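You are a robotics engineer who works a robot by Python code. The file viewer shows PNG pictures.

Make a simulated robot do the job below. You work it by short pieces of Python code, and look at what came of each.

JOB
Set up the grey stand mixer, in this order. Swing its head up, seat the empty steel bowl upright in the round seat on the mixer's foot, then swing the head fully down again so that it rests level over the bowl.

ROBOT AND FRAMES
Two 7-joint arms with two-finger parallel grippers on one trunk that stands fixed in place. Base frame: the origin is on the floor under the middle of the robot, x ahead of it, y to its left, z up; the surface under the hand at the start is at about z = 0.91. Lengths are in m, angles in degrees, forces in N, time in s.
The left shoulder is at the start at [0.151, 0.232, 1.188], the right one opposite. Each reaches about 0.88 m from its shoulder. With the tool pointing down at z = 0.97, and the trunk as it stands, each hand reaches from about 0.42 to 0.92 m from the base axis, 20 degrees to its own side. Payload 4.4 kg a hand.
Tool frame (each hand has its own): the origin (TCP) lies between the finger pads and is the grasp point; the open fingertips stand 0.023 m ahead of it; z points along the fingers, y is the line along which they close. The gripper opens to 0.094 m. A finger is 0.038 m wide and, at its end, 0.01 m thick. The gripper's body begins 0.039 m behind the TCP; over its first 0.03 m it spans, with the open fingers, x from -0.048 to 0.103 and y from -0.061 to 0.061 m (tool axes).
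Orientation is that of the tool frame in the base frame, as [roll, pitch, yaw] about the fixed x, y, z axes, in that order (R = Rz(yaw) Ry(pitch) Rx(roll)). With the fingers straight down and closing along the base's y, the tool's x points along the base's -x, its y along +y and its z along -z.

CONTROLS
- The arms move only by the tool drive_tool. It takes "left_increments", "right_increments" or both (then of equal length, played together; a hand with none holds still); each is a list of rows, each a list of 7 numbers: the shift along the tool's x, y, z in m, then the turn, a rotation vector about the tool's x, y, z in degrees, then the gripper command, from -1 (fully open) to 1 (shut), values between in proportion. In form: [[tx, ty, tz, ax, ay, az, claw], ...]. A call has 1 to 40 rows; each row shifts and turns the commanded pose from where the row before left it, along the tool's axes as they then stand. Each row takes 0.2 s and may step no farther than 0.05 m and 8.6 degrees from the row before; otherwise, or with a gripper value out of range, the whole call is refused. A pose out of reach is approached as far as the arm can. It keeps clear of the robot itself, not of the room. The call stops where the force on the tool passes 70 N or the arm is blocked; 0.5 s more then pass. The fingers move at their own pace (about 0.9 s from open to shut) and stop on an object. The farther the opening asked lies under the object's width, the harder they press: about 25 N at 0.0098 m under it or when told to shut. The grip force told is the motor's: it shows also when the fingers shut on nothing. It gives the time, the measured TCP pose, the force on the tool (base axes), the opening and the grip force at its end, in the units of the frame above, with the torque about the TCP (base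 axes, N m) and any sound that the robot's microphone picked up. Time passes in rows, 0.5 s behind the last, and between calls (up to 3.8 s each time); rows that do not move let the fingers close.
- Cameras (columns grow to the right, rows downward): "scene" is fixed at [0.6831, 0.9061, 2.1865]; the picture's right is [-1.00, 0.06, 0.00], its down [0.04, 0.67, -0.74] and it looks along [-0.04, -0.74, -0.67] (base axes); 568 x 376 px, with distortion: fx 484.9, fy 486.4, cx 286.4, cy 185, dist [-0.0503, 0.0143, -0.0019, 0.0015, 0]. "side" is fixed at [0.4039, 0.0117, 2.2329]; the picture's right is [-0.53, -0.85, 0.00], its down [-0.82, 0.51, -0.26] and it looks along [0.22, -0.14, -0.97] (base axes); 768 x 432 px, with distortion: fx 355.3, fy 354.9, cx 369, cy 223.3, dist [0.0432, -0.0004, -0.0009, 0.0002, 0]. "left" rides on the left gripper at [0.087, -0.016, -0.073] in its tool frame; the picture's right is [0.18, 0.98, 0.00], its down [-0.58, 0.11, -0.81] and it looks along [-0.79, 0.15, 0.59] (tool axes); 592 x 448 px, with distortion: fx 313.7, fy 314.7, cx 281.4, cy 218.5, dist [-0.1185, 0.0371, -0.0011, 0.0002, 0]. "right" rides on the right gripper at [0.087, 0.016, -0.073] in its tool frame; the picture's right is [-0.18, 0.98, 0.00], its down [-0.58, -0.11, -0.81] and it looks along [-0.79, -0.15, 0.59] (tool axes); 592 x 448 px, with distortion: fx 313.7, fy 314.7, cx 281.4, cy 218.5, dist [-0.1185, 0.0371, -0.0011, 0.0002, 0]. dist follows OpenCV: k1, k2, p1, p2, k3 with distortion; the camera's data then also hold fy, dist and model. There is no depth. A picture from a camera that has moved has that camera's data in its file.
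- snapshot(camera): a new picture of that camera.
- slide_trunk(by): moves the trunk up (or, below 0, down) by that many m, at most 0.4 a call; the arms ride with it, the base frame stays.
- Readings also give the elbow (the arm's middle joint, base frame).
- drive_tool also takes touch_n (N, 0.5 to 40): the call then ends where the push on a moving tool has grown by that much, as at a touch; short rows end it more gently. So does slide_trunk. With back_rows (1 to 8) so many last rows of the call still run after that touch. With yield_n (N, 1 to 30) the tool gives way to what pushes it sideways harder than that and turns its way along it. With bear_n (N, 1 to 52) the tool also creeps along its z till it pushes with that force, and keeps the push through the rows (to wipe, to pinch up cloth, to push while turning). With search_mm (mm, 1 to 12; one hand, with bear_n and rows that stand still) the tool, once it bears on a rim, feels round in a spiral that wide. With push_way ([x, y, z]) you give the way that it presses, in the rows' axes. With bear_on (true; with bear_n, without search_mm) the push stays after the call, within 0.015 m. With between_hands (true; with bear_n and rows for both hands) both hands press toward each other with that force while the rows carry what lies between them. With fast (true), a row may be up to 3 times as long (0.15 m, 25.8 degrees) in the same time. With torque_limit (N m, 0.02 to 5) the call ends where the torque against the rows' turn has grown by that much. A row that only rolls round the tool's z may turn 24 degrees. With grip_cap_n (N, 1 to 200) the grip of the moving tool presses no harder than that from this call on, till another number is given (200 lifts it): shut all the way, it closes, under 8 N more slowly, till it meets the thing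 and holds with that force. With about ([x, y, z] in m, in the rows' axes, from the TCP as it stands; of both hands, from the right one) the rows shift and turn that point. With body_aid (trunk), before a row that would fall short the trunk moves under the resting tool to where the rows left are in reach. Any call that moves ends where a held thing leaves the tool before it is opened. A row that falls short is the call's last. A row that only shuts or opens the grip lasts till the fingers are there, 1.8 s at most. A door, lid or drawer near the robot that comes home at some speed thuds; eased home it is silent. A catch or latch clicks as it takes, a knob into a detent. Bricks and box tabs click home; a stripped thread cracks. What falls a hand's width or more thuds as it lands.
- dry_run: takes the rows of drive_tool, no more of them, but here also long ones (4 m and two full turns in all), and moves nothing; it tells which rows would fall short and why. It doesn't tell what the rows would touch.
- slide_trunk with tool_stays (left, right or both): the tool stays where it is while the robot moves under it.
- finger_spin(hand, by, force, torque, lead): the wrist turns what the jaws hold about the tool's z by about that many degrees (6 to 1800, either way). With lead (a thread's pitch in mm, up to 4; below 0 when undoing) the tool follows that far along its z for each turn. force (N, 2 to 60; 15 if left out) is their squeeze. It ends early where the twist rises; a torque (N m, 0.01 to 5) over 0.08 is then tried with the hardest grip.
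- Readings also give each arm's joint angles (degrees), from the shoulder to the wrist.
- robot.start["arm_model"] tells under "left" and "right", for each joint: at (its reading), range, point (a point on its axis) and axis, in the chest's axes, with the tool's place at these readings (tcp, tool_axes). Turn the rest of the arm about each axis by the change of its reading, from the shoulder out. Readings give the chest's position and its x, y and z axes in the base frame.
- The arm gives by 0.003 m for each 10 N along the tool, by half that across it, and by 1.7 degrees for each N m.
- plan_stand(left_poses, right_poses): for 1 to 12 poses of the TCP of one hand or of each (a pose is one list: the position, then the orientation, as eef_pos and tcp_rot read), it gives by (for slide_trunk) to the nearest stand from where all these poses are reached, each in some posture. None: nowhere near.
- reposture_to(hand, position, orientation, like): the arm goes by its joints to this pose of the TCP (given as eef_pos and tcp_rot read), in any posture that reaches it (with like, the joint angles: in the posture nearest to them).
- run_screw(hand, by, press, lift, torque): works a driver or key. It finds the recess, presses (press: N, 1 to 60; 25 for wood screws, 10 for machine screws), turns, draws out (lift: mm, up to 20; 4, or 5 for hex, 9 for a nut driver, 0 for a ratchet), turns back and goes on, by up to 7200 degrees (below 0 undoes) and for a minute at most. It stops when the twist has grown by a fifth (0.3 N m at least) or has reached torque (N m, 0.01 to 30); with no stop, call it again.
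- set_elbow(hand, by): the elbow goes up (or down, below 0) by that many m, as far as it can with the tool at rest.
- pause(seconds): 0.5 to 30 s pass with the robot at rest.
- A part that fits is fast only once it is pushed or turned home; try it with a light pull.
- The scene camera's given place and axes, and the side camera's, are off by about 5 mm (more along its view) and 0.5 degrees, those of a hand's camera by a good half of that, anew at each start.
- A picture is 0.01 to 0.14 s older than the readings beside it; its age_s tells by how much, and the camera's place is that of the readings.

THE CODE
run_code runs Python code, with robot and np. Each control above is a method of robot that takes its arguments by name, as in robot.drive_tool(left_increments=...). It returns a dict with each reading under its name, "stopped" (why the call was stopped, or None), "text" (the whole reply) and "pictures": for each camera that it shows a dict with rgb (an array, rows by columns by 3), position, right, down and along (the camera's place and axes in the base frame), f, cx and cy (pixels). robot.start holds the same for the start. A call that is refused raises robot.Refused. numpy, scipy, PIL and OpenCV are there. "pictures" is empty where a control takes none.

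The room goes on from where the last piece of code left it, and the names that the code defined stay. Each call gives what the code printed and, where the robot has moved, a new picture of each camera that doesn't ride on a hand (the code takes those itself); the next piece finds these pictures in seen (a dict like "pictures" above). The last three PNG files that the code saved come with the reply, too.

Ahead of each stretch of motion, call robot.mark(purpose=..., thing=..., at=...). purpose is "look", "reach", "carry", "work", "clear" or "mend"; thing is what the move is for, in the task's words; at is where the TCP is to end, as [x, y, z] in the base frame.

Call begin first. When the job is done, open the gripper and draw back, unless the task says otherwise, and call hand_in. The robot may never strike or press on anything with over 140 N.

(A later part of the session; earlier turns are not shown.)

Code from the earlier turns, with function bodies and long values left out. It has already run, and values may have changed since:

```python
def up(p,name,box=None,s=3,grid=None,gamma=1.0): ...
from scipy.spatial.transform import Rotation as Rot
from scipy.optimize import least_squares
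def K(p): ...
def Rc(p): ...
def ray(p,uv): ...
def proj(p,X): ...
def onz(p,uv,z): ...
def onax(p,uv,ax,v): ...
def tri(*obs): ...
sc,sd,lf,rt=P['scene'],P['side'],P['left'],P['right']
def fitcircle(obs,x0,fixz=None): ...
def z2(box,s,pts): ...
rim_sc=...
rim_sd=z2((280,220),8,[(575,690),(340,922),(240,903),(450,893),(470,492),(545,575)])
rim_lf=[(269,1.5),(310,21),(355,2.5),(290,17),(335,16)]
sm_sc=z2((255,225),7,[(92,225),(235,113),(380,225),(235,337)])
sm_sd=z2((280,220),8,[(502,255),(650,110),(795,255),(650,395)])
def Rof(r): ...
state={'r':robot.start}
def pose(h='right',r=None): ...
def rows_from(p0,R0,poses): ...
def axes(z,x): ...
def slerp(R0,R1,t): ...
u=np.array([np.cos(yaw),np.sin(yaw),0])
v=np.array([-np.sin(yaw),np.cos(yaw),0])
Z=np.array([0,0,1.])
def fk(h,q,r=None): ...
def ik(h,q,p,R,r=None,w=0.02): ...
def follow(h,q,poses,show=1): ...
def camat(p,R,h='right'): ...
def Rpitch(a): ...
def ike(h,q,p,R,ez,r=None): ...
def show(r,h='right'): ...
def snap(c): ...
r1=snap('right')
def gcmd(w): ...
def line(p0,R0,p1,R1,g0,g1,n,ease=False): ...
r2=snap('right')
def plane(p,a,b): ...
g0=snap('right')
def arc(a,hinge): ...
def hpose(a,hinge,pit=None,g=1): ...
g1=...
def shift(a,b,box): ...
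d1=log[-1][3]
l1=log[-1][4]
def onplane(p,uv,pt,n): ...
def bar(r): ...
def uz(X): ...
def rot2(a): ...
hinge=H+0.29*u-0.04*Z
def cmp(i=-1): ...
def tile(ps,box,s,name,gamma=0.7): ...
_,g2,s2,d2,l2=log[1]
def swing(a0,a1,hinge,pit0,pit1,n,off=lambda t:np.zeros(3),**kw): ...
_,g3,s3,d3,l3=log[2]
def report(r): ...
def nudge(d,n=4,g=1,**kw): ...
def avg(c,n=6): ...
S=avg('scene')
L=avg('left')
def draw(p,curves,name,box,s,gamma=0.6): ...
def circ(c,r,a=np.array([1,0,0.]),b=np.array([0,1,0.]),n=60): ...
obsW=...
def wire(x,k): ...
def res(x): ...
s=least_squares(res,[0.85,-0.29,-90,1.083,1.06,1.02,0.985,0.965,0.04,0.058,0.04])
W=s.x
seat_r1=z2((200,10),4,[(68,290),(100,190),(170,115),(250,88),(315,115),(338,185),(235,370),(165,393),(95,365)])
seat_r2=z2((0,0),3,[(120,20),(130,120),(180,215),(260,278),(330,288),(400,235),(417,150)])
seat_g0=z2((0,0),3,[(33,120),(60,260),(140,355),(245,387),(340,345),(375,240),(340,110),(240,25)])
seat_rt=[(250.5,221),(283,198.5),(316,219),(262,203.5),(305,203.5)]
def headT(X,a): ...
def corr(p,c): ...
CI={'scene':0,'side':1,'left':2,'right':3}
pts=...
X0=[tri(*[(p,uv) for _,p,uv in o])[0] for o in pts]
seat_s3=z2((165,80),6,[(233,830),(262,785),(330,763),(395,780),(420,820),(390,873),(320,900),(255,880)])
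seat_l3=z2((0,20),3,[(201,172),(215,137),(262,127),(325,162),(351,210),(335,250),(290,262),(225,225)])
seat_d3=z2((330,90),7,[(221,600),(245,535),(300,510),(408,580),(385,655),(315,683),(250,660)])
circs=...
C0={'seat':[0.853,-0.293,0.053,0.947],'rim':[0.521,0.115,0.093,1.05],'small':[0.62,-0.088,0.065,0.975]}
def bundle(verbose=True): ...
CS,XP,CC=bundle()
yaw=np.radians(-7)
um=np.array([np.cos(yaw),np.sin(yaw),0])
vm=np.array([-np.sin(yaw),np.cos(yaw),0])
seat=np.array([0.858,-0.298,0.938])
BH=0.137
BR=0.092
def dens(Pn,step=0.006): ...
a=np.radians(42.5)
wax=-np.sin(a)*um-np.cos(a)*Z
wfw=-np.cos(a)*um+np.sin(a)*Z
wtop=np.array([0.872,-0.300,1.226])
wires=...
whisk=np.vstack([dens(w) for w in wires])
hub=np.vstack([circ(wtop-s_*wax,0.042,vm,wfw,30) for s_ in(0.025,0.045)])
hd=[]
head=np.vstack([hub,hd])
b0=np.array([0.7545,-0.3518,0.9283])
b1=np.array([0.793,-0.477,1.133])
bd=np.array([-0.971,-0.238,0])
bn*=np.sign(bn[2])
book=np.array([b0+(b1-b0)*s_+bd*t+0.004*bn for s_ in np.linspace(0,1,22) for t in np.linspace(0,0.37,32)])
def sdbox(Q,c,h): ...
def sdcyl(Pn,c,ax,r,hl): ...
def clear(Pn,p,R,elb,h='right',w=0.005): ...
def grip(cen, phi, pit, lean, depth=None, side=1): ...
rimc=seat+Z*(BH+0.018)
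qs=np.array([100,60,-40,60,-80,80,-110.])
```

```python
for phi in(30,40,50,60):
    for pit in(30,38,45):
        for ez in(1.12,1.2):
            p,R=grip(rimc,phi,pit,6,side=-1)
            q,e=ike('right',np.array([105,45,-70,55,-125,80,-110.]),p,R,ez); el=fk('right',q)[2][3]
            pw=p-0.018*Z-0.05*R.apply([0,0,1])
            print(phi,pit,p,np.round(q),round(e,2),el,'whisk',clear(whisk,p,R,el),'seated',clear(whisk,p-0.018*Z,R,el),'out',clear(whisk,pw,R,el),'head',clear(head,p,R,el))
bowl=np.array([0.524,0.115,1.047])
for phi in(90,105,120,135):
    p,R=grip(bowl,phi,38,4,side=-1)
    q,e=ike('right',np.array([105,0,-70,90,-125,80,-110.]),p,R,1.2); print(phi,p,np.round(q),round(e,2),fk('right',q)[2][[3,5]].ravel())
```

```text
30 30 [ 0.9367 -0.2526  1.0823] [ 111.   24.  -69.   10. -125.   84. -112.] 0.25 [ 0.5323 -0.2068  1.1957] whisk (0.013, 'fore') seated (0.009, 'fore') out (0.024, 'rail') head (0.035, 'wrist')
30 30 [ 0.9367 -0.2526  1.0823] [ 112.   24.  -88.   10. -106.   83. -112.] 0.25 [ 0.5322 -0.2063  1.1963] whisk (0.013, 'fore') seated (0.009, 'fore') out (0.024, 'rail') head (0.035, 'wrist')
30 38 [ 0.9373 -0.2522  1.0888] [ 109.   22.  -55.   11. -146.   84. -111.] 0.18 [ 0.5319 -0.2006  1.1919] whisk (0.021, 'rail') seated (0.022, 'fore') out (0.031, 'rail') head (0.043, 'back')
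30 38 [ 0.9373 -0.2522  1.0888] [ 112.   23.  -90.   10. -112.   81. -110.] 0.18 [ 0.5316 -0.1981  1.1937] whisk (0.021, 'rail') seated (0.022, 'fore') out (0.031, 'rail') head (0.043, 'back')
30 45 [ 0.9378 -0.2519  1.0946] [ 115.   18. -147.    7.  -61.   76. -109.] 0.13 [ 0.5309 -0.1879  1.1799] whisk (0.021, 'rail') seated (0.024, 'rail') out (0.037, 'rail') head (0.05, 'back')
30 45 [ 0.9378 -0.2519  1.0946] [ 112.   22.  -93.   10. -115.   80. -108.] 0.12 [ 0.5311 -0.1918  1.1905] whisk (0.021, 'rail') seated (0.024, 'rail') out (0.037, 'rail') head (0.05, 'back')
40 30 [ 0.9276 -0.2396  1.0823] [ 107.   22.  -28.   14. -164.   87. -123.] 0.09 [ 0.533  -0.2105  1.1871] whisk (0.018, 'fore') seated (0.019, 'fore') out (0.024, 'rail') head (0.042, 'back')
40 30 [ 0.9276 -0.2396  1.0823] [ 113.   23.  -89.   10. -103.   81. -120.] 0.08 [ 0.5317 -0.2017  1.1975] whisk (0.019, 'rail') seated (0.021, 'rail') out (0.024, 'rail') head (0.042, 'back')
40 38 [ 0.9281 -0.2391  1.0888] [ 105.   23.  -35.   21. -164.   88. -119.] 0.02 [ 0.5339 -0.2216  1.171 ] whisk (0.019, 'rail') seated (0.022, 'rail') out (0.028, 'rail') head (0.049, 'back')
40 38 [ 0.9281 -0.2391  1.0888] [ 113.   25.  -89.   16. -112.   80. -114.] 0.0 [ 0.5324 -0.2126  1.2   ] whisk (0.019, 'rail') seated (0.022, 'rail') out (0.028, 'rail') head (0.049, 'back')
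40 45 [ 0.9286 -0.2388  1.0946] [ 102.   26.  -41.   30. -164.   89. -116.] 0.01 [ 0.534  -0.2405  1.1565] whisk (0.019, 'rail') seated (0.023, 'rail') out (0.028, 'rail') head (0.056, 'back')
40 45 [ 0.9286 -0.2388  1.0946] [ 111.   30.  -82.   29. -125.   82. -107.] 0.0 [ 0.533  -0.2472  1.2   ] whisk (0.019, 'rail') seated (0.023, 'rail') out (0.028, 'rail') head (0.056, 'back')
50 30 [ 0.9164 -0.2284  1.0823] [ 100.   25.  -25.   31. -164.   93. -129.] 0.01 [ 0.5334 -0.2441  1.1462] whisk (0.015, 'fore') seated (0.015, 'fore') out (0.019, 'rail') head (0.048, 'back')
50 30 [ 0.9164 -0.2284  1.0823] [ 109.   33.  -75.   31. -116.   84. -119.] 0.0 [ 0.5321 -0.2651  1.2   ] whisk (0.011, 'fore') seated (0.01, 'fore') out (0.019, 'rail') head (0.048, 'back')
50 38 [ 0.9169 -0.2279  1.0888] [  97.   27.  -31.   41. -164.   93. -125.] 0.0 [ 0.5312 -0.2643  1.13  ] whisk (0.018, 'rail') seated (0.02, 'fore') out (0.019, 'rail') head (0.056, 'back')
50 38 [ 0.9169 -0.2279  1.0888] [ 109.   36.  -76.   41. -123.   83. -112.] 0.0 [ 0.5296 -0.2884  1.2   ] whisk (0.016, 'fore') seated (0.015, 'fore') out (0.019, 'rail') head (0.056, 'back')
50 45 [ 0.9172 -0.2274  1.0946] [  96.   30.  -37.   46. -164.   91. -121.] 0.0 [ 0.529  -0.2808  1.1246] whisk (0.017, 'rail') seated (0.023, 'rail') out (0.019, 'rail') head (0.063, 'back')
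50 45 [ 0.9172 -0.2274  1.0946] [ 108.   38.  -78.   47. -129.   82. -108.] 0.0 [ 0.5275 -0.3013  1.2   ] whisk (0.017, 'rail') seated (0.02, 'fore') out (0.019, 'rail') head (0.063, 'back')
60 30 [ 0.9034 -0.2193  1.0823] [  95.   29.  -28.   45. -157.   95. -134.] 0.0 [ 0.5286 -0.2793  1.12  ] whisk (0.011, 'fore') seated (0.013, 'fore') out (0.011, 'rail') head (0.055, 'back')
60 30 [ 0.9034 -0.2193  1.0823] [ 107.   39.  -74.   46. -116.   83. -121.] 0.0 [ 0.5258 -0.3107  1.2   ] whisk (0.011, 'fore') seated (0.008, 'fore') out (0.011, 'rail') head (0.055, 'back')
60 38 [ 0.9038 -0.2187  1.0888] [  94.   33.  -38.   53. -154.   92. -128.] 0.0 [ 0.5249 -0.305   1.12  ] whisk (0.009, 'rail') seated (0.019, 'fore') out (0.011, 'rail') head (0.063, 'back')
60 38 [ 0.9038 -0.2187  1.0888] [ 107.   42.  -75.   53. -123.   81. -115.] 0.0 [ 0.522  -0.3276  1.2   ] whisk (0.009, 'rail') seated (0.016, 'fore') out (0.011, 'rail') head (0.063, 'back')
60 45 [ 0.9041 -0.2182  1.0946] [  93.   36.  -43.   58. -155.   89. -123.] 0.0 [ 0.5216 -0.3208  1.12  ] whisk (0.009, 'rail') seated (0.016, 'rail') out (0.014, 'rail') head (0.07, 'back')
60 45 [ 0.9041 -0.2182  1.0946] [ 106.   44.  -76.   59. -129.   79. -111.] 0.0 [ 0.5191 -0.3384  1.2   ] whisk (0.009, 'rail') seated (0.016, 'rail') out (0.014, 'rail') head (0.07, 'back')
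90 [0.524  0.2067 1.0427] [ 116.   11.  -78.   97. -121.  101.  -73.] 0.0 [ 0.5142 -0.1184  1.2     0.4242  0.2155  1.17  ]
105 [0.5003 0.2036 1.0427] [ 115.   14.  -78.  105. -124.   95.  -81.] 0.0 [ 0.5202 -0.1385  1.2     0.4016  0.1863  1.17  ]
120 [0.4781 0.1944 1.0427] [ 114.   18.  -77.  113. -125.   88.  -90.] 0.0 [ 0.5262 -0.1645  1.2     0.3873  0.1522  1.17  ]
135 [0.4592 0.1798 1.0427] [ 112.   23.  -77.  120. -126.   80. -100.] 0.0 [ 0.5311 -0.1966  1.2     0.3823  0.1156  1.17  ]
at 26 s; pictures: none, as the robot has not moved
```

```python
from scipy.interpolate import PchipInterpolator, CubicSpline
hood=np.array([[x,y,1.432] for x in np.arange(0.3,0.80,0.015) for y in np.arange(-0.66,-0.255,0.015)]+[[x,y,1.446] for x in np.arange(0.8,1.0,0.015) for y in np.arange(-0.5,-0.27,0.015)]+[[x,y,1.446] for x in np.arange(0.865,1.0,0.015) for y in np.arange(-0.3,0.3,0.015)])
lhand=np.array([[0.525+x,0.069+y,1.463] for x in(-0.02,0,0.02) for y in np.linspace(-0.06,0.06,7)])
def bowlpts(c,R=None):
    Q=np.vstack([circ([0,0,-dz],r,n=48) for dz,r in((0,0.094),(0.02,0.093),(0.05,0.09),(0.09,0.082),(0.115,0.068),(0.137,0.048))])
    return c+(Q if R is None else R.apply(Q))
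small=np.vstack([circ([0.623,-0.089,0.972],r) for r in(0.066,0.04,0.02)])
def check(poses,obs,w=0.03,every=1):
    q=np.array(state['r']['right_joint angles'])
    for i,(p,R,g) in enumerate(poses):
        q,e=ik('right',q,np.array(p),R); el=fk('right',q)[2][3]
        if i%every==0 or i==len(poses)-1: print(i,np.round(p,3),np.round(q).astype(int),round(e,2),np.round(el,2),{k:clear(o(p,R) if callable(o) else o,p,R,el,w=w) for k,o in obs.items()})
def limits(rows): r=np.array(rows); return np.linalg.norm(r[:,:3],axis=1).max(),np.linalg.norm(r[:,3:6],axis=1).max()
p,R=pose(); top_p,top_R=p.copy(),R
pk,Rk=grip(bowl,105,38,4,side=-1); zk=Rk.apply([0,0,1]); prek=pk-0.075*zk
zt=R.apply([0,0,1])
g1_=gcmd(0.019); g2_=gcmd(0.04)
pa=p+np.array([0,0,0.003])
rel=[(pa,R,g1_),(pa,R,g1_),(pa-0.010*zt,slerp(R,Rpitch(0),0.3),g1_),(pa-0.028*zt,slerp(R,Rpitch(0),0.7),g1_)]
pb,Rb=rel[-1][:2]
n=20
cs=CubicSpline([0,0.12,0.36,0.62,1],[pb,[0.775,-0.272,1.358],[0.675,-0.15,1.315],[0.555,0.03,1.235],prek],bc_type=((1,-0.42*u),(1,0.25*np.array([-0.1,0.3,-0.95]))))
rs=PchipInterpolator([0,0.2,0.5,0.85,1],[0,0.10,0.45,0.92,1])
poses=rel+[(cs(t),slerp(Rb,Rk,float(rs(t))),g1_+(g2_-g1_)*min(1,t*2)) for t in np.arange(1,n+1)/n]
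rows=rows_from(p,R,poses);print(limits(rows))
check(poses,{'hood':hood,'wh':whisk,'book':book,'lh':lhand,'bowl':bowlpts(bowl)})
print(robot.dry_run(right_increments=rows)['text'])
```

```text
(np.float64(0.045223950468904026), np.float64(8.829475790031143))
0 [ 0.85  -0.292  1.372] [ 112   72  -72   88 -163   49  -10] 0.0 [ 0.42 -0.48  1.28] {'hood': (0.014, 'rail'), 'wh': (0.084, 'rail'), 'book': (0.107, 'fore'), 'lh': (0.294, 'wrist'), 'bowl': (0.392, 'wrist')}
1 [ 0.85  -0.292  1.372] [ 112   72  -72   88 -163   49  -10] 0.0 [ 0.42 -0.48  1.28] {'hood': (0.014, 'rail'), 'wh': (0.084, 'rail'), 'book': (0.107, 'fore'), 'lh': (0.294, 'wrist'), 'bowl': (0.392, 'wrist')}
2 [ 0.84  -0.291  1.371] [ 113   73  -72   90 -160   50  -11] 0.0 [ 0.42 -0.49  1.28] {'hood': (0.013, 'rail'), 'wh': (0.088, 'rail'), 'book': (0.11, 'fore'), 'lh': (0.288, 'cam'), 'bowl': (0.391, 'wrist')}
3 [ 0.822 -0.289  1.369] [ 114   75  -72   94 -156   53  -13] 0.0 [ 0.41 -0.5   1.29] {'hood': (0.013, 'rail'), 'wh': (0.096, 'rail'), 'book': (0.115, 'fore'), 'lh': (0.274, 'cam'), 'bowl': (0.389, 'wrist')}
4 [ 0.802 -0.285  1.367] [ 114   78  -72   98 -155   54  -14] 0.0 [ 0.4  -0.5   1.29] {'hood': (0.015, 'rail'), 'wh': (0.1, 'fing'), 'book': (0.119, 'fore'), 'lh': (0.258, 'cam'), 'bowl': (0.383, 'wrist')}
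5 [ 0.783 -0.277  1.361] [ 115   79  -72  103 -154   55  -15] 0.0 [ 0.39 -0.51  1.29] {'hood': (0.019, 'rail'), 'wh': (0.099, 'fing'), 'book': (0.123, 'fore'), 'lh': (0.242, 'cam'), 'bowl': (0.374, 'wrist')}
6 [ 0.763 -0.263  1.354] [ 115   81  -73  107 -153   57  -17] 0.0 [ 0.38 -0.52  1.29] {'hood': (0.024, 'rail'), 'wh': (0.101, 'fing'), 'book': (0.127, 'fore'), 'lh': (0.224, 'cam'), 'bowl': (0.361, 'wrist')}
7 [ 0.743 -0.243  1.346] [ 116   81  -73  111 -152   59  -19] 0.0 [ 0.38 -0.52  1.29] {'hood': (0.03, 'rail'), 'wh': (0.105, 'fing'), 'book': (0.131, 'fore'), 'lh': (0.204, 'cam'), 'bowl': (0.34, 'cam')}
8 [ 0.723 -0.217  1.337] [ 117   80  -74  116 -150   62  -21] 0.0 [ 0.38 -0.51  1.3 ] {'hood': (0.035, 'fore'), 'wh': (0.111, 'fing'), 'book': (0.134, 'fore'), 'lh': (0.184, 'cam'), 'bowl': (0.314, 'cam')}
9 [ 0.702 -0.188  1.328] [ 119   79  -75  119 -148   64  -25] 0.0 [ 0.38 -0.51  1.31] {'hood': (0.035, 'fore'), 'wh': (0.125, 'fing'), 'book': (0.138, 'fore'), 'lh': (0.17, 'cam'), 'bowl': (0.287, 'cam')}
10 [ 0.68  -0.157  1.317] [ 121   77  -76  123 -145   67  -29] 0.0 [ 0.39 -0.5   1.31] {'hood': (0.034, 'fore'), 'wh': (0.147, 'fing'), 'book': (0.144, 'fore'), 'lh': (0.164, 'cam'), 'bowl': (0.259, 'cam')}
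11 [ 0.657 -0.123  1.305] [ 124   74  -77  125 -141   70  -34] 0.0 [ 0.4  -0.48  1.32] {'hood': (0.034, 'fore'), 'wh': (0.177, 'fing'), 'book': (0.153, 'fore'), 'lh': (0.147, 'rail'), 'bowl': (0.23, 'cam')}
12 [ 0.633 -0.088  1.291] [ 126   71  -78  128 -138   73  -37] 0.0 [ 0.42 -0.46  1.33] {'hood': (0.034, 'fore'), 'wh': (0.211, 'fing'), 'book': (0.167, 'fore'), 'lh': (0.127, 'wrist'), 'bowl': (0.204, 'cam')}
13 [ 0.61  -0.053  1.276] [ 128   66  -79  129 -134   76  -40] 0.0 [ 0.43 -0.43  1.34] {'hood': (0.029, 'fore'), 'wh': (0.247, 'fing'), 'book': (0.186, 'fore'), 'lh': (0.114, 'wrist'), 'bowl': (0.183, 'cam')}
14 [ 0.586 -0.018  1.26 ] [ 131   61  -80  130 -130   78  -43] 0.0 [ 0.44 -0.4   1.35] {'hood': (0.025, 'fore'), 'wh': (0.284, 'fing'), 'book': (0.209, 'fore'), 'lh': (0.115, 'wrist'), 'bowl': (0.164, 'cam')}
15 [0.564 0.016 1.242] [ 133   55  -81  129 -126   80  -47] 0.0 [ 0.46 -0.37  1.36] {'hood': (0.022, 'fore'), 'wh': (0.311, 'fore'), 'book': (0.236, 'fore'), 'lh': (0.124, 'wrist'), 'bowl': (0.146, 'cam')}
16 [0.542 0.05  1.224] [ 135   49  -82  128 -121   81  -51] 0.0 [ 0.47 -0.33  1.37] {'hood': (0.013, 'fore'), 'wh': (0.317, 'fore'), 'book': (0.264, 'fore'), 'lh': (0.123, 'fore'), 'bowl': (0.13, 'cam')}
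17 [0.522 0.081 1.204] [ 136   43  -82  125 -116   82  -55] 0.0 [ 0.47 -0.29  1.37] {'hood': (0.008, 'fore'), 'wh': (0.312, 'fore'), 'book': (0.293, 'fore'), 'lh': (0.11, 'fore'), 'bowl': (0.116, 'cam')}
18 [0.504 0.11  1.185] [ 137   37  -83  123 -112   82  -59] 0.0 [ 0.48 -0.25  1.37] {'hood': (0.008, 'fore'), 'wh': (0.31, 'fore'), 'book': (0.32, 'fore'), 'lh': (0.106, 'fore'), 'bowl': (0.108, 'cam')}
19 [0.488 0.136 1.166] [ 138   32  -83  120 -109   83  -63] 0.0 [ 0.48 -0.21  1.37] {'hood': (0.015, 'fore'), 'wh': (0.311, 'fore'), 'book': (0.345, 'fore'), 'lh': (0.103, 'fore'), 'bowl': (0.096, 'fing')}
20 [0.475 0.158 1.147] [ 138   27  -84  117 -107   83  -66] 0.0 [ 0.48 -0.18  1.37] {'hood': (0.042, 'fore'), 'wh': (0.311, 'fore'), 'book': (0.367, 'fore'), 'lh': (0.101, 'fore'), 'bowl': (0.072, 'fing')}
21 [0.465 0.176 1.13 ] [ 138   23  -85  114 -106   83  -67] 0.0 [ 0.48 -0.16  1.36] {'hood': (0.067, 'fore'), 'wh': (0.313, 'fore'), 'book': (0.383, 'fore'), 'lh': (0.103, 'fore'), 'bowl': (0.053, 'fing')}
22 [0.458 0.189 1.115] [ 137   20  -85  112 -105   83  -69] 0.0 [ 0.48 -0.14  1.35] {'hood': (0.087, 'fore'), 'wh': (0.316, 'fore'), 'book': (0.395, 'fore'), 'lh': (0.11, 'fore'), 'bowl': (0.038, 'fing')}
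23 [0.455 0.196 1.102] [ 137   18  -86  111 -105   83  -70] 0.0 [ 0.48 -0.13  1.34] {'hood': (0.1, 'fore'), 'wh': (0.316, 'fore'), 'book': (0.4, 'fore'), 'lh': (0.116, 'fore'), 'bowl': (0.026, 'fing')}
every row is in reach
at 26 s; pictures: scene, side
```

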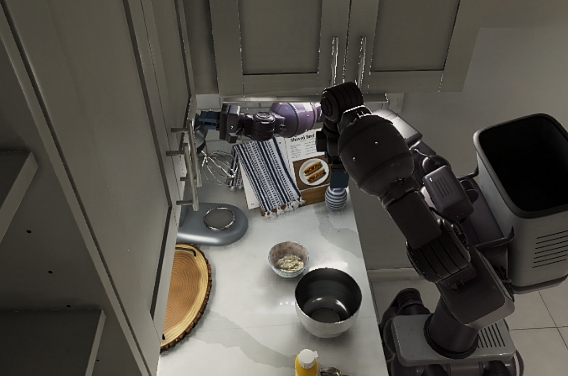

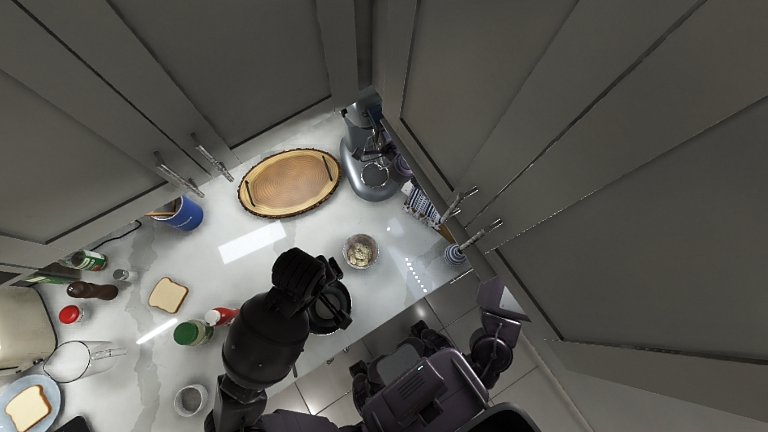

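```python
robot.mark(purpose='clear',thing="handle of the mixer's head",at=poses[6][0].tolist())
r=robot.drive_tool(right_increments=rows[:7]); show(r)
S2=avg('scene');D2=avg('side');L2=avg('left');G2=avg('right')
tile([S,S2],(175,95,295,255),6,'a.png'); up(D2,'b.png',(320,80,430,210),8,10,0.7); up(L2,'c.png',(0,20,160,290),4,10,0.6)
def jcheck(q1,obs,n=10,w=0.03):
    qc=np.array(state['r']['right_joint angles'])
    for s in np.linspace(0,1,n+1):
        a,b,pts=fk('right',qc+(q1-qc)*s); R=Rot.from_matrix(b)
        print(np.round(a,3),np.round(pts[3],2),np.round(pts[5],2),{k:clear(o,a,R,pts[3],w=w) for k,o in obs.items()})
qk,e=ike('right',np.array([115,14,-78,105,-124,95,-81.]),prek,Rk,1.24);print(qk,e)
jcheck(qk,{'hood':hood,'wh':whisk,'book':book,'lh':lhand,'bowl':bowlpts(bowl)})
```

```text
{'stopped': None, 'time': 27.9, 'right_eef_pos': [0.7634, -0.2623, 1.3469], 'right_tcp_rot': [90.7, 6.8, 87.8], 'right_force': [0.8, 0.4, 0.1], 'right_wrist_torque': [-0.02, -0.01, 0.04], 'right_grip_width': 0.0253, 'right_finger_force': 0.1, 'right_joint angles': [115.3, 80.7, -73.6, 107.6, -153.3, 57.2, -16.5], 'right_elbow': [0.381, -0.5148, 1.2925], "right joints allow a turn about the tool's z of": [230.0, -190.0], 'chest position': [0.1124, -0.0007, 1.1577]}
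["right joints allow a turn about the tool's z of: [230.0, -190.0]"]
[ 120.4087   14.2432  -72.0485  110.8056 -116.1155  101.426   -76.9295] 7.735389245369478e-14
[ 0.764 -0.263  1.349] [ 0.38 -0.52  1.29] [ 0.6  -0.26  1.35] {'hood': (0.028, 'rail'), 'wh': (0.096, 'fing'), 'book': (0.127, 'fore'), 'lh': (0.226, 'cam'), 'bowl': (0.358, 'wrist')}
[ 0.765 -0.2    1.325] [ 0.41 -0.49  1.29] [ 0.6  -0.2   1.34] {'hood': (0.041, 'fore'), 'wh': (0.089, 'fing'), 'book': (0.119, 'fore'), 'lh': (0.201, 'cam'), 'bowl': (0.311, 'cam')}
[ 0.757 -0.139  1.3  ] [ 0.44 -0.46  1.29] [ 0.6  -0.15  1.33] {'hood': (0.049, 'fore'), 'wh': (0.115, 'fing'), 'book': (0.126, 'fore'), 'lh': (0.164, 'wrist'), 'bowl': (0.263, 'cam')}
[ 0.741 -0.079  1.273] [ 0.47 -0.42  1.29] [ 0.59 -0.1   1.32] {'hood': (0.062, 'fore'), 'wh': (0.164, 'fing'), 'book': (0.139, 'fore'), 'lh': (0.128, 'wrist'), 'bowl': (0.217, 'cam')}
[ 0.717 -0.022  1.247] [ 0.49 -0.38  1.28] [ 0.57 -0.05  1.31] {'hood': (0.074, 'fore'), 'wh': (0.217, 'fing'), 'book': (0.158, 'fore'), 'lh': (0.108, 'wrist'), 'bowl': (0.173, 'cam')}
[0.686 0.03  1.22 ] [ 0.5  -0.34  1.28] [0.55 0.   1.3 ] {'hood': (0.089, 'fore'), 'wh': (0.222, 'fore'), 'book': (0.183, 'fore'), 'lh': (0.11, 'wrist'), 'bowl': (0.144, 'cam')}
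[0.649 0.076 1.194] [ 0.52 -0.3   1.27] [0.52 0.05 1.28] {'hood': (0.106, 'fore'), 'wh': (0.231, 'fore'), 'book': (0.212, 'fore'), 'lh': (0.122, 'wrist'), 'bowl': (0.113, 'fing')}
[0.606 0.117 1.169] [ 0.52 -0.26  1.27] [0.48 0.09 1.27] {'hood': (0.125, 'fore'), 'wh': (0.222, 'fore'), 'book': (0.242, 'fore'), 'lh': (0.131, 'fore'), 'bowl': (0.082, 'fing')}
[0.558 0.15  1.145] [ 0.53 -0.22  1.26] [0.44 0.12 1.26] {'hood': (0.132, 'fore'), 'wh': (0.22, 'fore'), 'book': (0.273, 'fore'), 'lh': (0.143, 'fore'), 'bowl': (0.066, 'cam')}
[0.507 0.177 1.122] [ 0.52 -0.17  1.25] [0.4  0.15 1.24] {'hood': (0.146, 'fore'), 'wh': (0.227, 'fore'), 'book': (0.303, 'fore'), 'lh': (0.156, 'fore'), 'bowl': (0.048, 'fing')}
[0.455 0.196 1.102] [ 0.51 -0.13  1.24] [0.36 0.18 1.23] {'hood': (0.171, 'fore'), 'wh': (0.248, 'fore'), 'book': (0.334, 'fore'), 'lh': (0.168, 'fore'), 'bowl': (0.026, 'fing')}
at 28 s; pictures: scene, side, a.png, b.png, c.png
```

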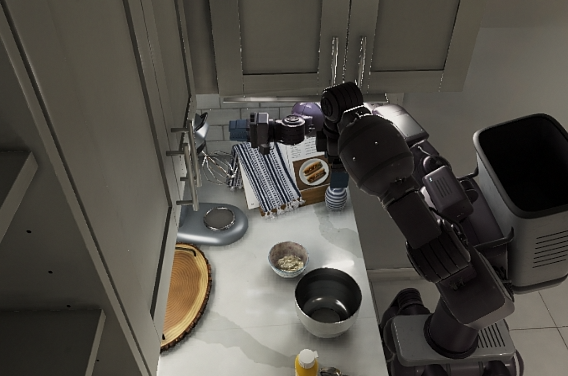

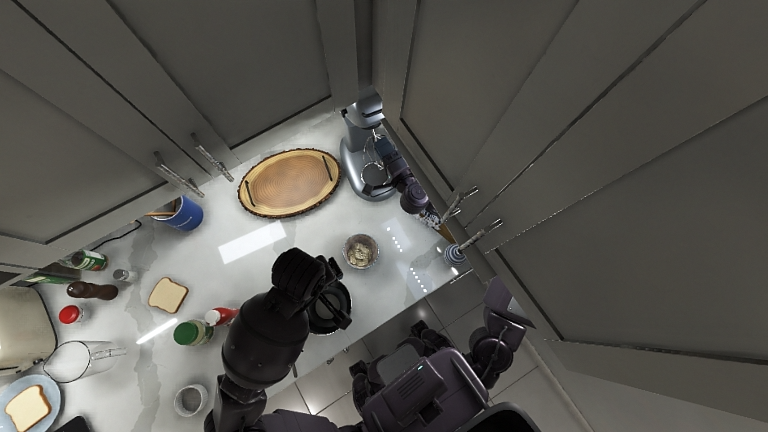

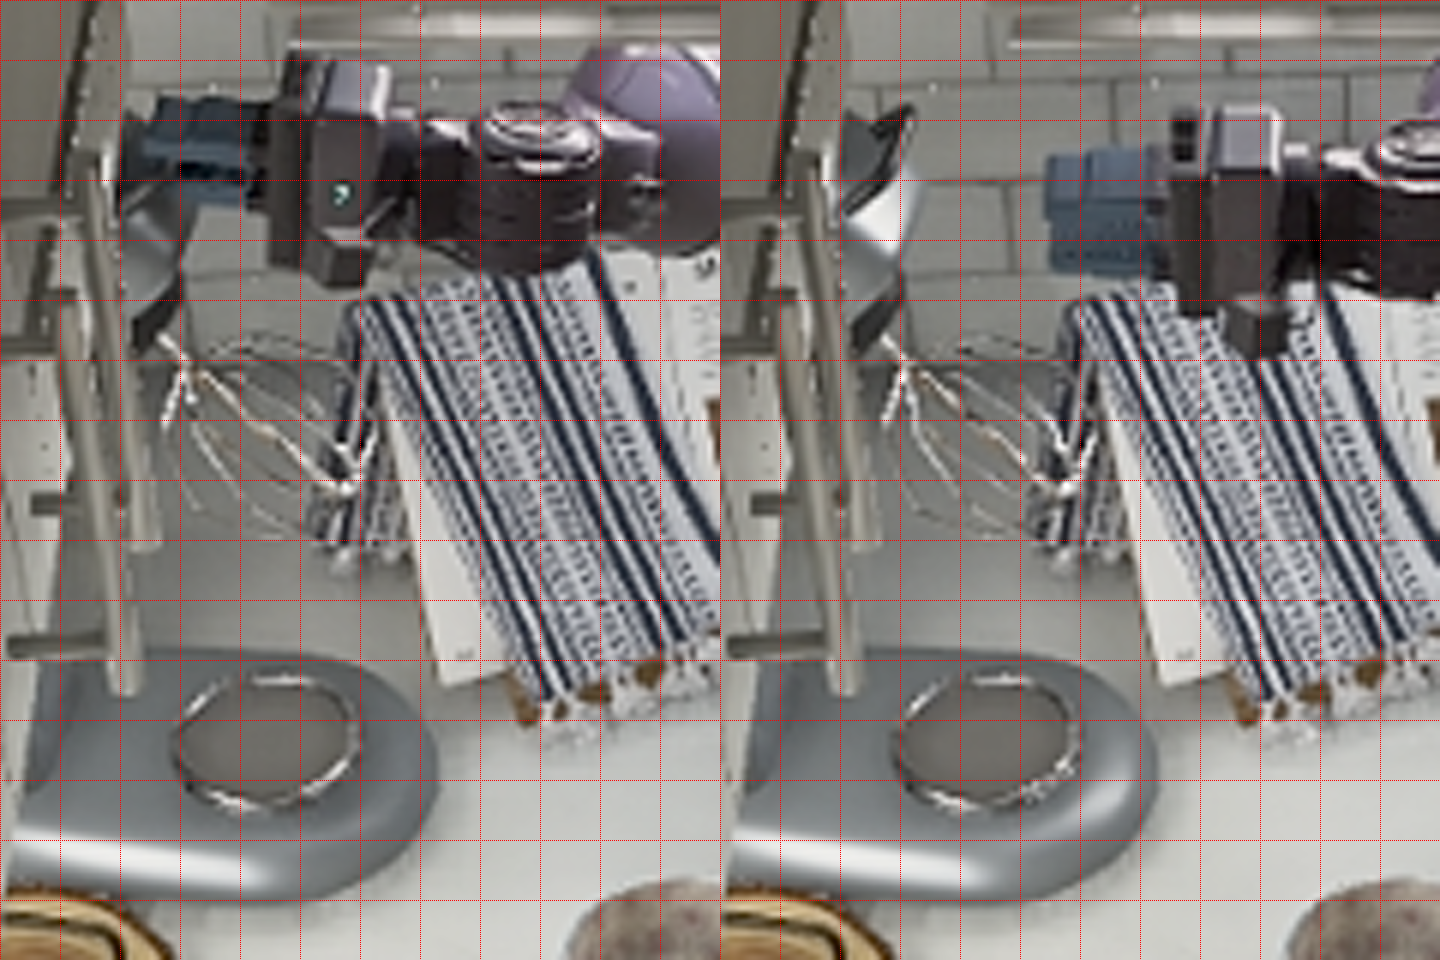

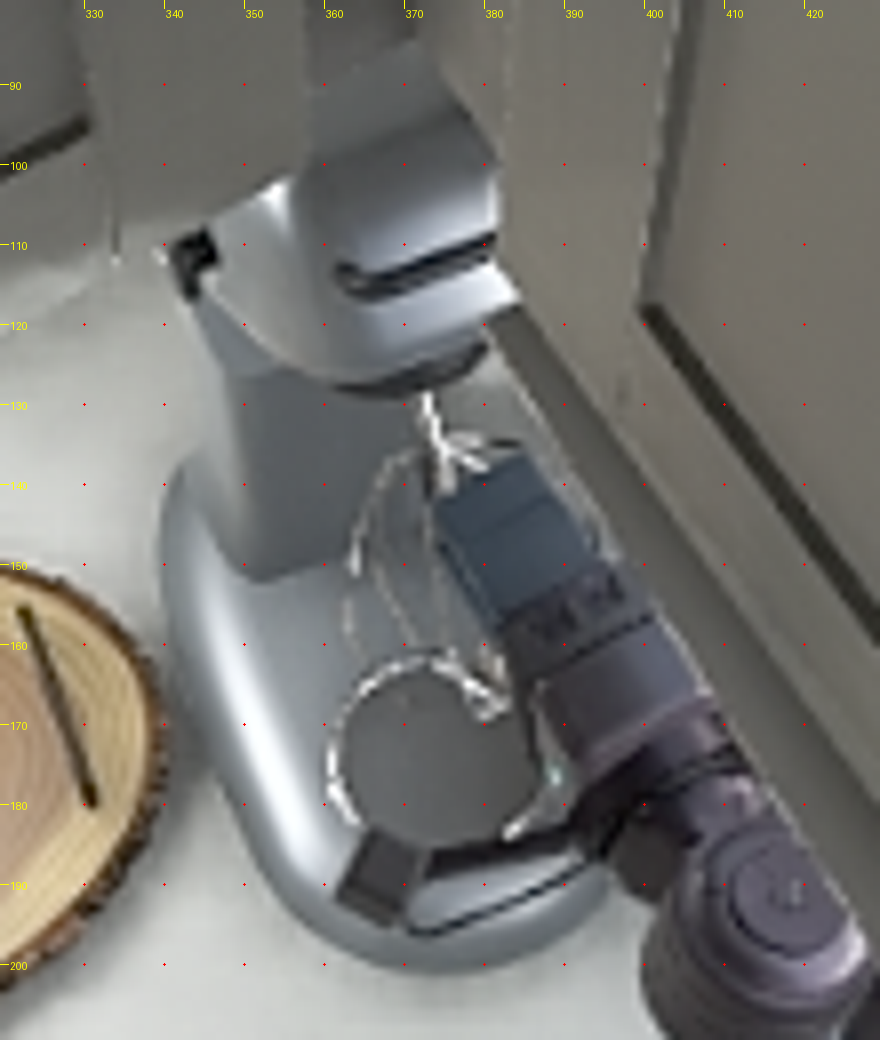

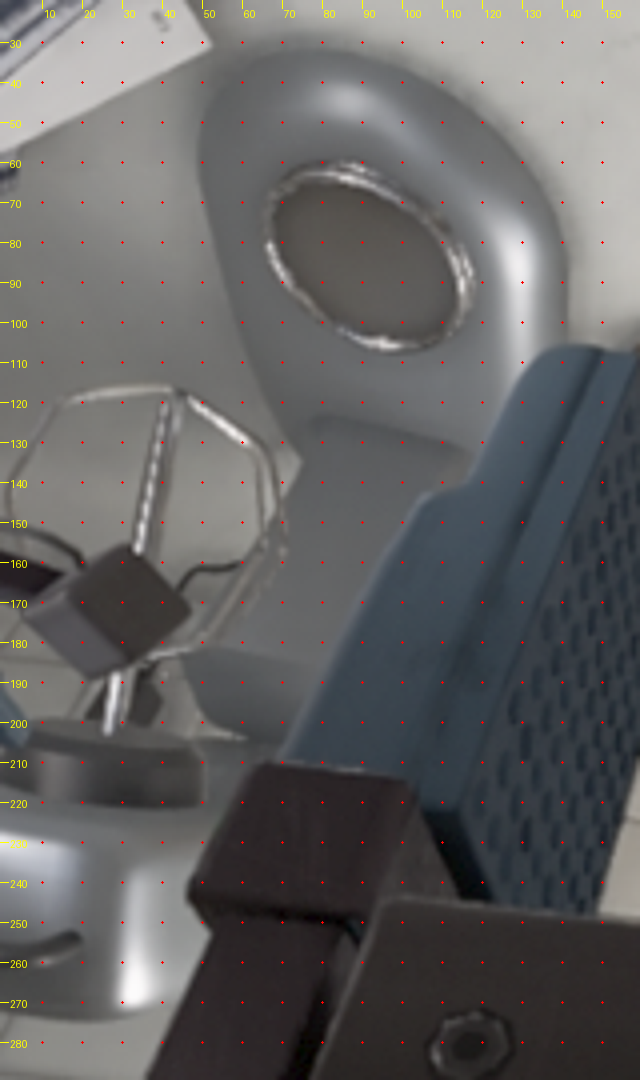

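```python
retreat_state=state['r']
robot.mark(purpose='reach',thing="empty steel bowl",at=pk.tolist())
r=robot.reposture_to(hand='right',position=prek.tolist(),orientation=Rk.as_euler('xyz',degrees=True).tolist(),like=qk.tolist()); show(r)
def cavg(c,n=5): return corr(avg(c,n),CS[CI[c]])
S3=cavg('scene');D3=cavg('side');L3=cavg('left');G3=cavg('right')
draw(G3,[circ(bowl,0.0934),circ(CC['small'][[0,1,3]],0.0656)],'a.png',(0,0,592,448),2,0.7)
draw(S3,[circ(bowl,0.0934)],'b.png',(260,180,440,350),5,0.7)
draw(D3,[circ(CC['seat'][[0,1,3]],0.0537)]+wires,'c.png',(330,100,420,205),10,0.7)
```

```text
{'stopped': None, 'time': 31.5, 'right_eef_pos': [0.4549, 0.1957, 1.1014], 'right_tcp_rot': [-175.0, 38.1, -161.9], 'right_force': [0.4, 0.5, -0.1], 'right_wrist_torque': [0.0, 0.01, -0.04], 'right_grip_width': 0.0253, 'right_finger_force': 0.2, 'right_joint angles': [121.4, 14.7, -73.1, 111.0, -115.6, 100.2, -76.1], 'right_elbow': [0.5139, -0.1304, 1.2472], 'chest position': [0.1122, -0.0006, 1.1576]}
at 32 s; pictures: scene, side, a.png, b.png, c.png
```

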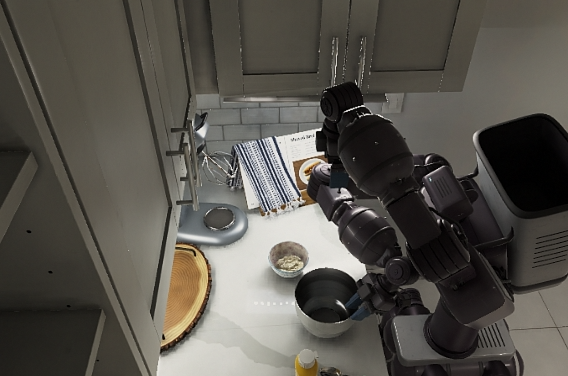

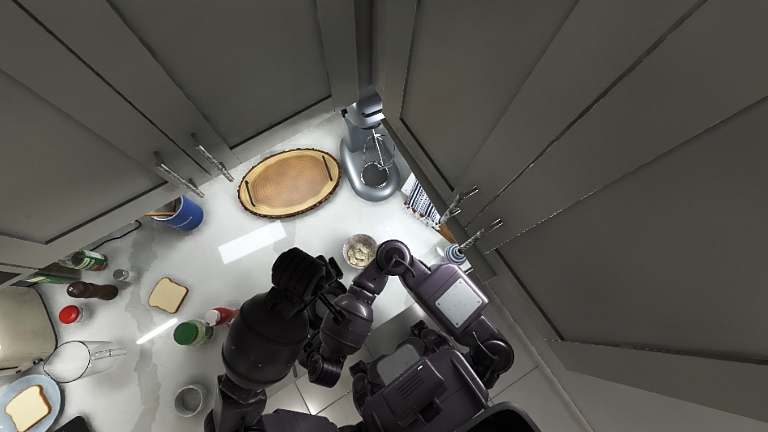

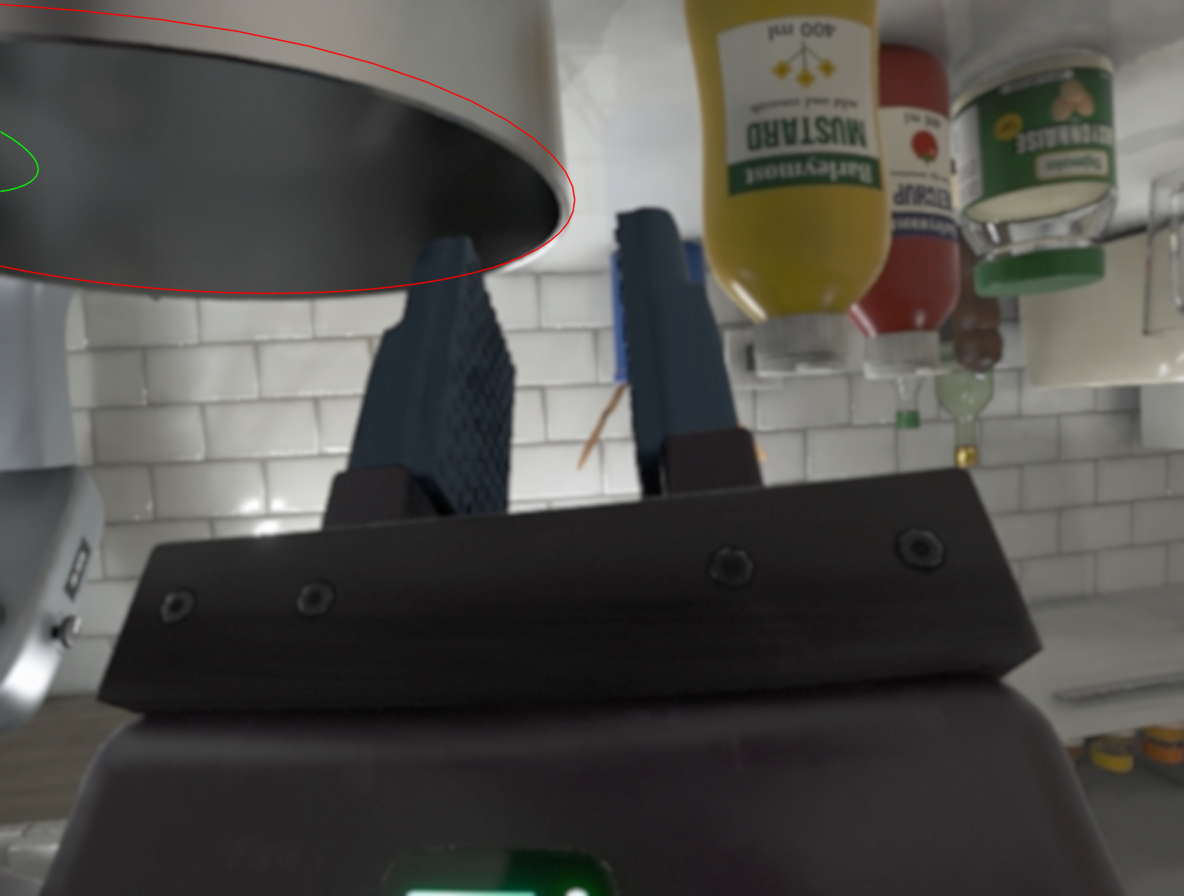

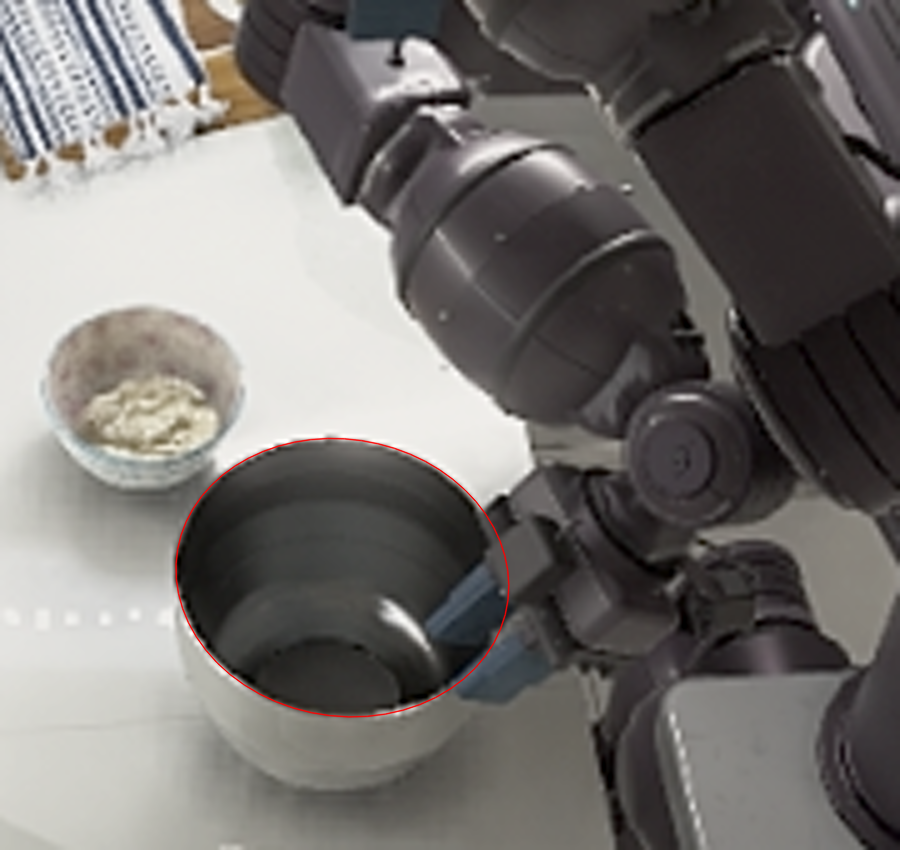

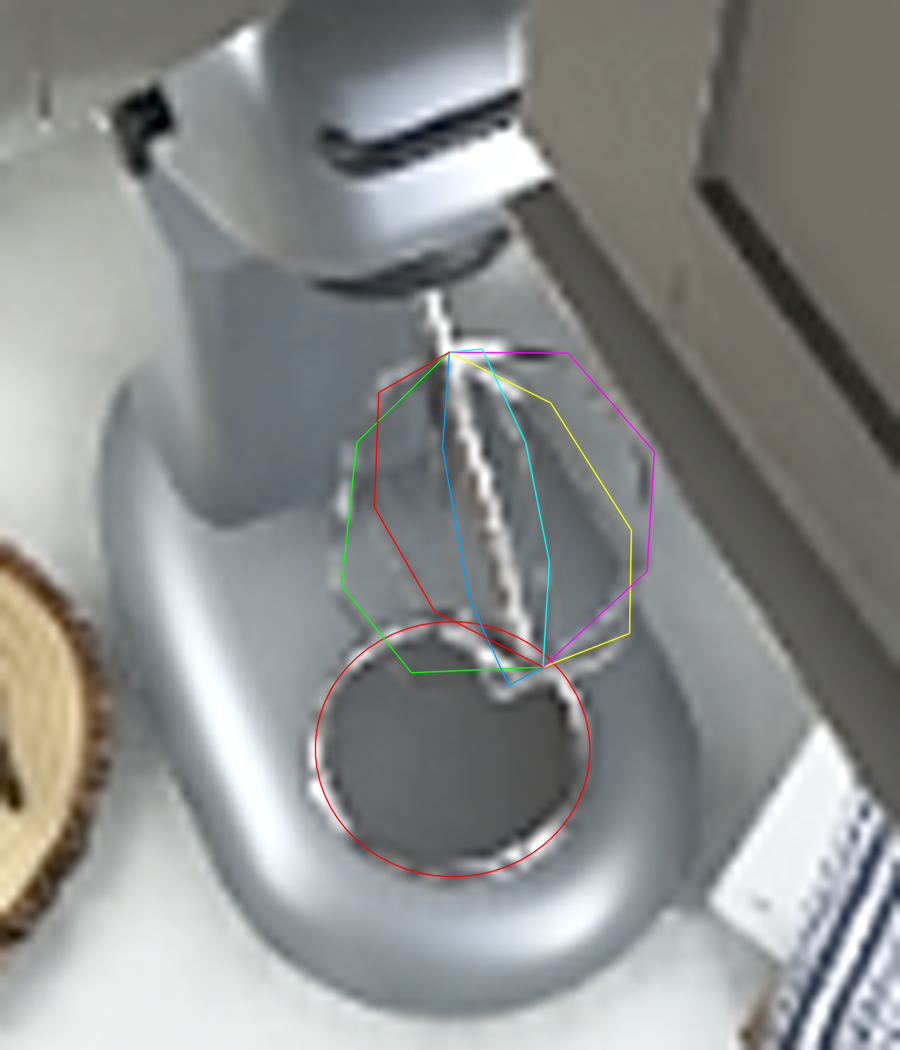

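```python
G3raw=avg('right'); D3raw=avg('side'); S3raw=avg('scene'); L3raw=avg('left')
rim_g=z2((0,0),2,[(5,32),(150,42),(300,65),(420,99),(510,143),(555,185),(563,212),(548,243),(505,270),(380,294),(260,298),(130,291),(5,273)])
for g in(G3raw,G3):
    for z in(1.047,1.05,1.053): print(z,fitcircle([(g,rim_g)],[0.52,0.115,0.09,1],fixz=z))
circs['rim'].append((3,G3raw,rim_g))
seat_D3=z2((330,100),10,[(316,750),(350,665),(440,625),(575,700),(545,835),(470,875),(370,850)])
circs['seat'][-1]=(1,D3raw,seat_D3)
CS,XP,CC=bundle()
```

```text
1.047 (array([0.5266, 0.1116, 0.0961]), array([ 0.6,  0.8,  0.9,  0.6, -0.3, -1.2, -1.7, -1.5,  1.7,  2.3, -0.1, -1. , -0.9]))
1.05 (array([0.5167, 0.1154, 0.091 ]), array([ 0.5,  0.7,  0.9,  0.6, -0.3, -1.2, -1.6, -1.4,  1.6,  2.2, -0.1, -1. , -0.9]))
1.053 (array([0.5069, 0.1191, 0.0859]), array([ 0.5,  0.7,  0.8,  0.5, -0.3, -1.1, -1.6, -1.3,  1.5,  2. , -0.1, -0.9, -0.8]))
1.047 (array([0.5326, 0.1118, 0.0959]), array([ 0.4,  0.6,  0.7,  0.5, -0.3, -1. , -1.4, -1.2,  1.8,  1.8, -0.5, -1. , -0.3]))
1.05 (array([0.5229, 0.1156, 0.0909]), array([ 0.4,  0.5,  0.7,  0.5, -0.3, -1. , -1.4, -1.1,  1.7,  1.7, -0.5, -0.9, -0.3]))
1.053 (array([0.5132, 0.1193, 0.0859]), array([ 0.4,  0.5,  0.6,  0.4, -0.3, -0.9, -1.3, -1. ,  1.6,  1.6, -0.5, -0.9, -0.3]))
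[[ 0.134   0.0902  0.2351 -0.0026 -0.0025  0.0037]
 [-0.0815 -0.0493 -0.0481 -0.0005  0.0025  0.0019]
 [-0.013   0.3036  0.0674  0.      0.0008 -0.004 ]
 [-0.2169 -0.0144  0.1013  0.001   0.0019  0.0032]]
[[ 0.7522 -0.35    0.9318]
 [ 0.5837 -0.4751  1.0478]
 [ 0.5616 -0.4008  0.9378]
 [ 0.7837 -0.2526  1.1794]
 [ 0.7761 -0.3178  1.177 ]
 [ 0.7966 -0.2632  1.4451]
 [ 0.7371 -0.2777  1.5215]
 [ 0.8595 -0.2982  1.1726]
 [ 0.8673 -0.3002  1.2203]
 [ 0.8073 -0.2903  1.0707]
 [ 0.7947 -0.2859  1.1458]
 [ 0.8697 -0.2985  1.2277]
 [ 0.8259 -0.289   1.0114]]
{'seat': array([ 0.8559, -0.2966,  0.0534,  0.9452]), 'rim': array([0.5229, 0.1149, 0.0927, 1.0504]), 'small': array([ 0.6215, -0.088 ,  0.0654,  0.9736])}
0.6757605719758509
at 32 s; pictures: none, as the robot has not moved
```

```python
bowl=np.array([0.5215,0.1148,1.050]); BR=0.0908
pk,Rk=grip(bowl,105,38,3,depth=0.008,side=-1); zk=Rk.apply([0,0,1])
p,R=pose()
poses=line(p,R,pk,Rk,gcmd(0.03),gcmd(0.03),7,ease=True)
robot.mark(purpose='reach',thing="empty steel bowl",at=pk.tolist())
r=robot.drive_tool(right_increments=rows_from(p,R,poses)); show(r)
G4=avg('right'); draw(G4,[circ(bowl,0.0925)],'a.png',(0,0,592,448),2,0.7); up(snap('scene'),'b.png',(260,220,400,350),6,10,0.7)
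```

```text
{'stopped': None, 'time': 33.4, 'right_eef_pos': [0.4979, 0.202, 1.0423], 'right_tcp_rot': [-175.8, 37.8, -162.7], 'right_force': [-0.7, -1.1, -0.4], 'right_wrist_torque': [0.01, -0.03, 0.04], 'right_grip_width': 0.0303, 'right_finger_force': 0.0, 'right_joint angles': [119.2, 15.1, -81.4, 106.4, -120.1, 90.8, -77.2], 'right_elbow': [0.5188, -0.1395, 1.2283], "right joints allow a turn about the tool's z of": [270.0, -100.0], 'chest position': [0.1124, -0.0004, 1.1574]}
["right joints allow a turn about the tool's z of: [270.0, -100.0]"]
at 33 s; pictures: scene, side, a.png, b.png
```

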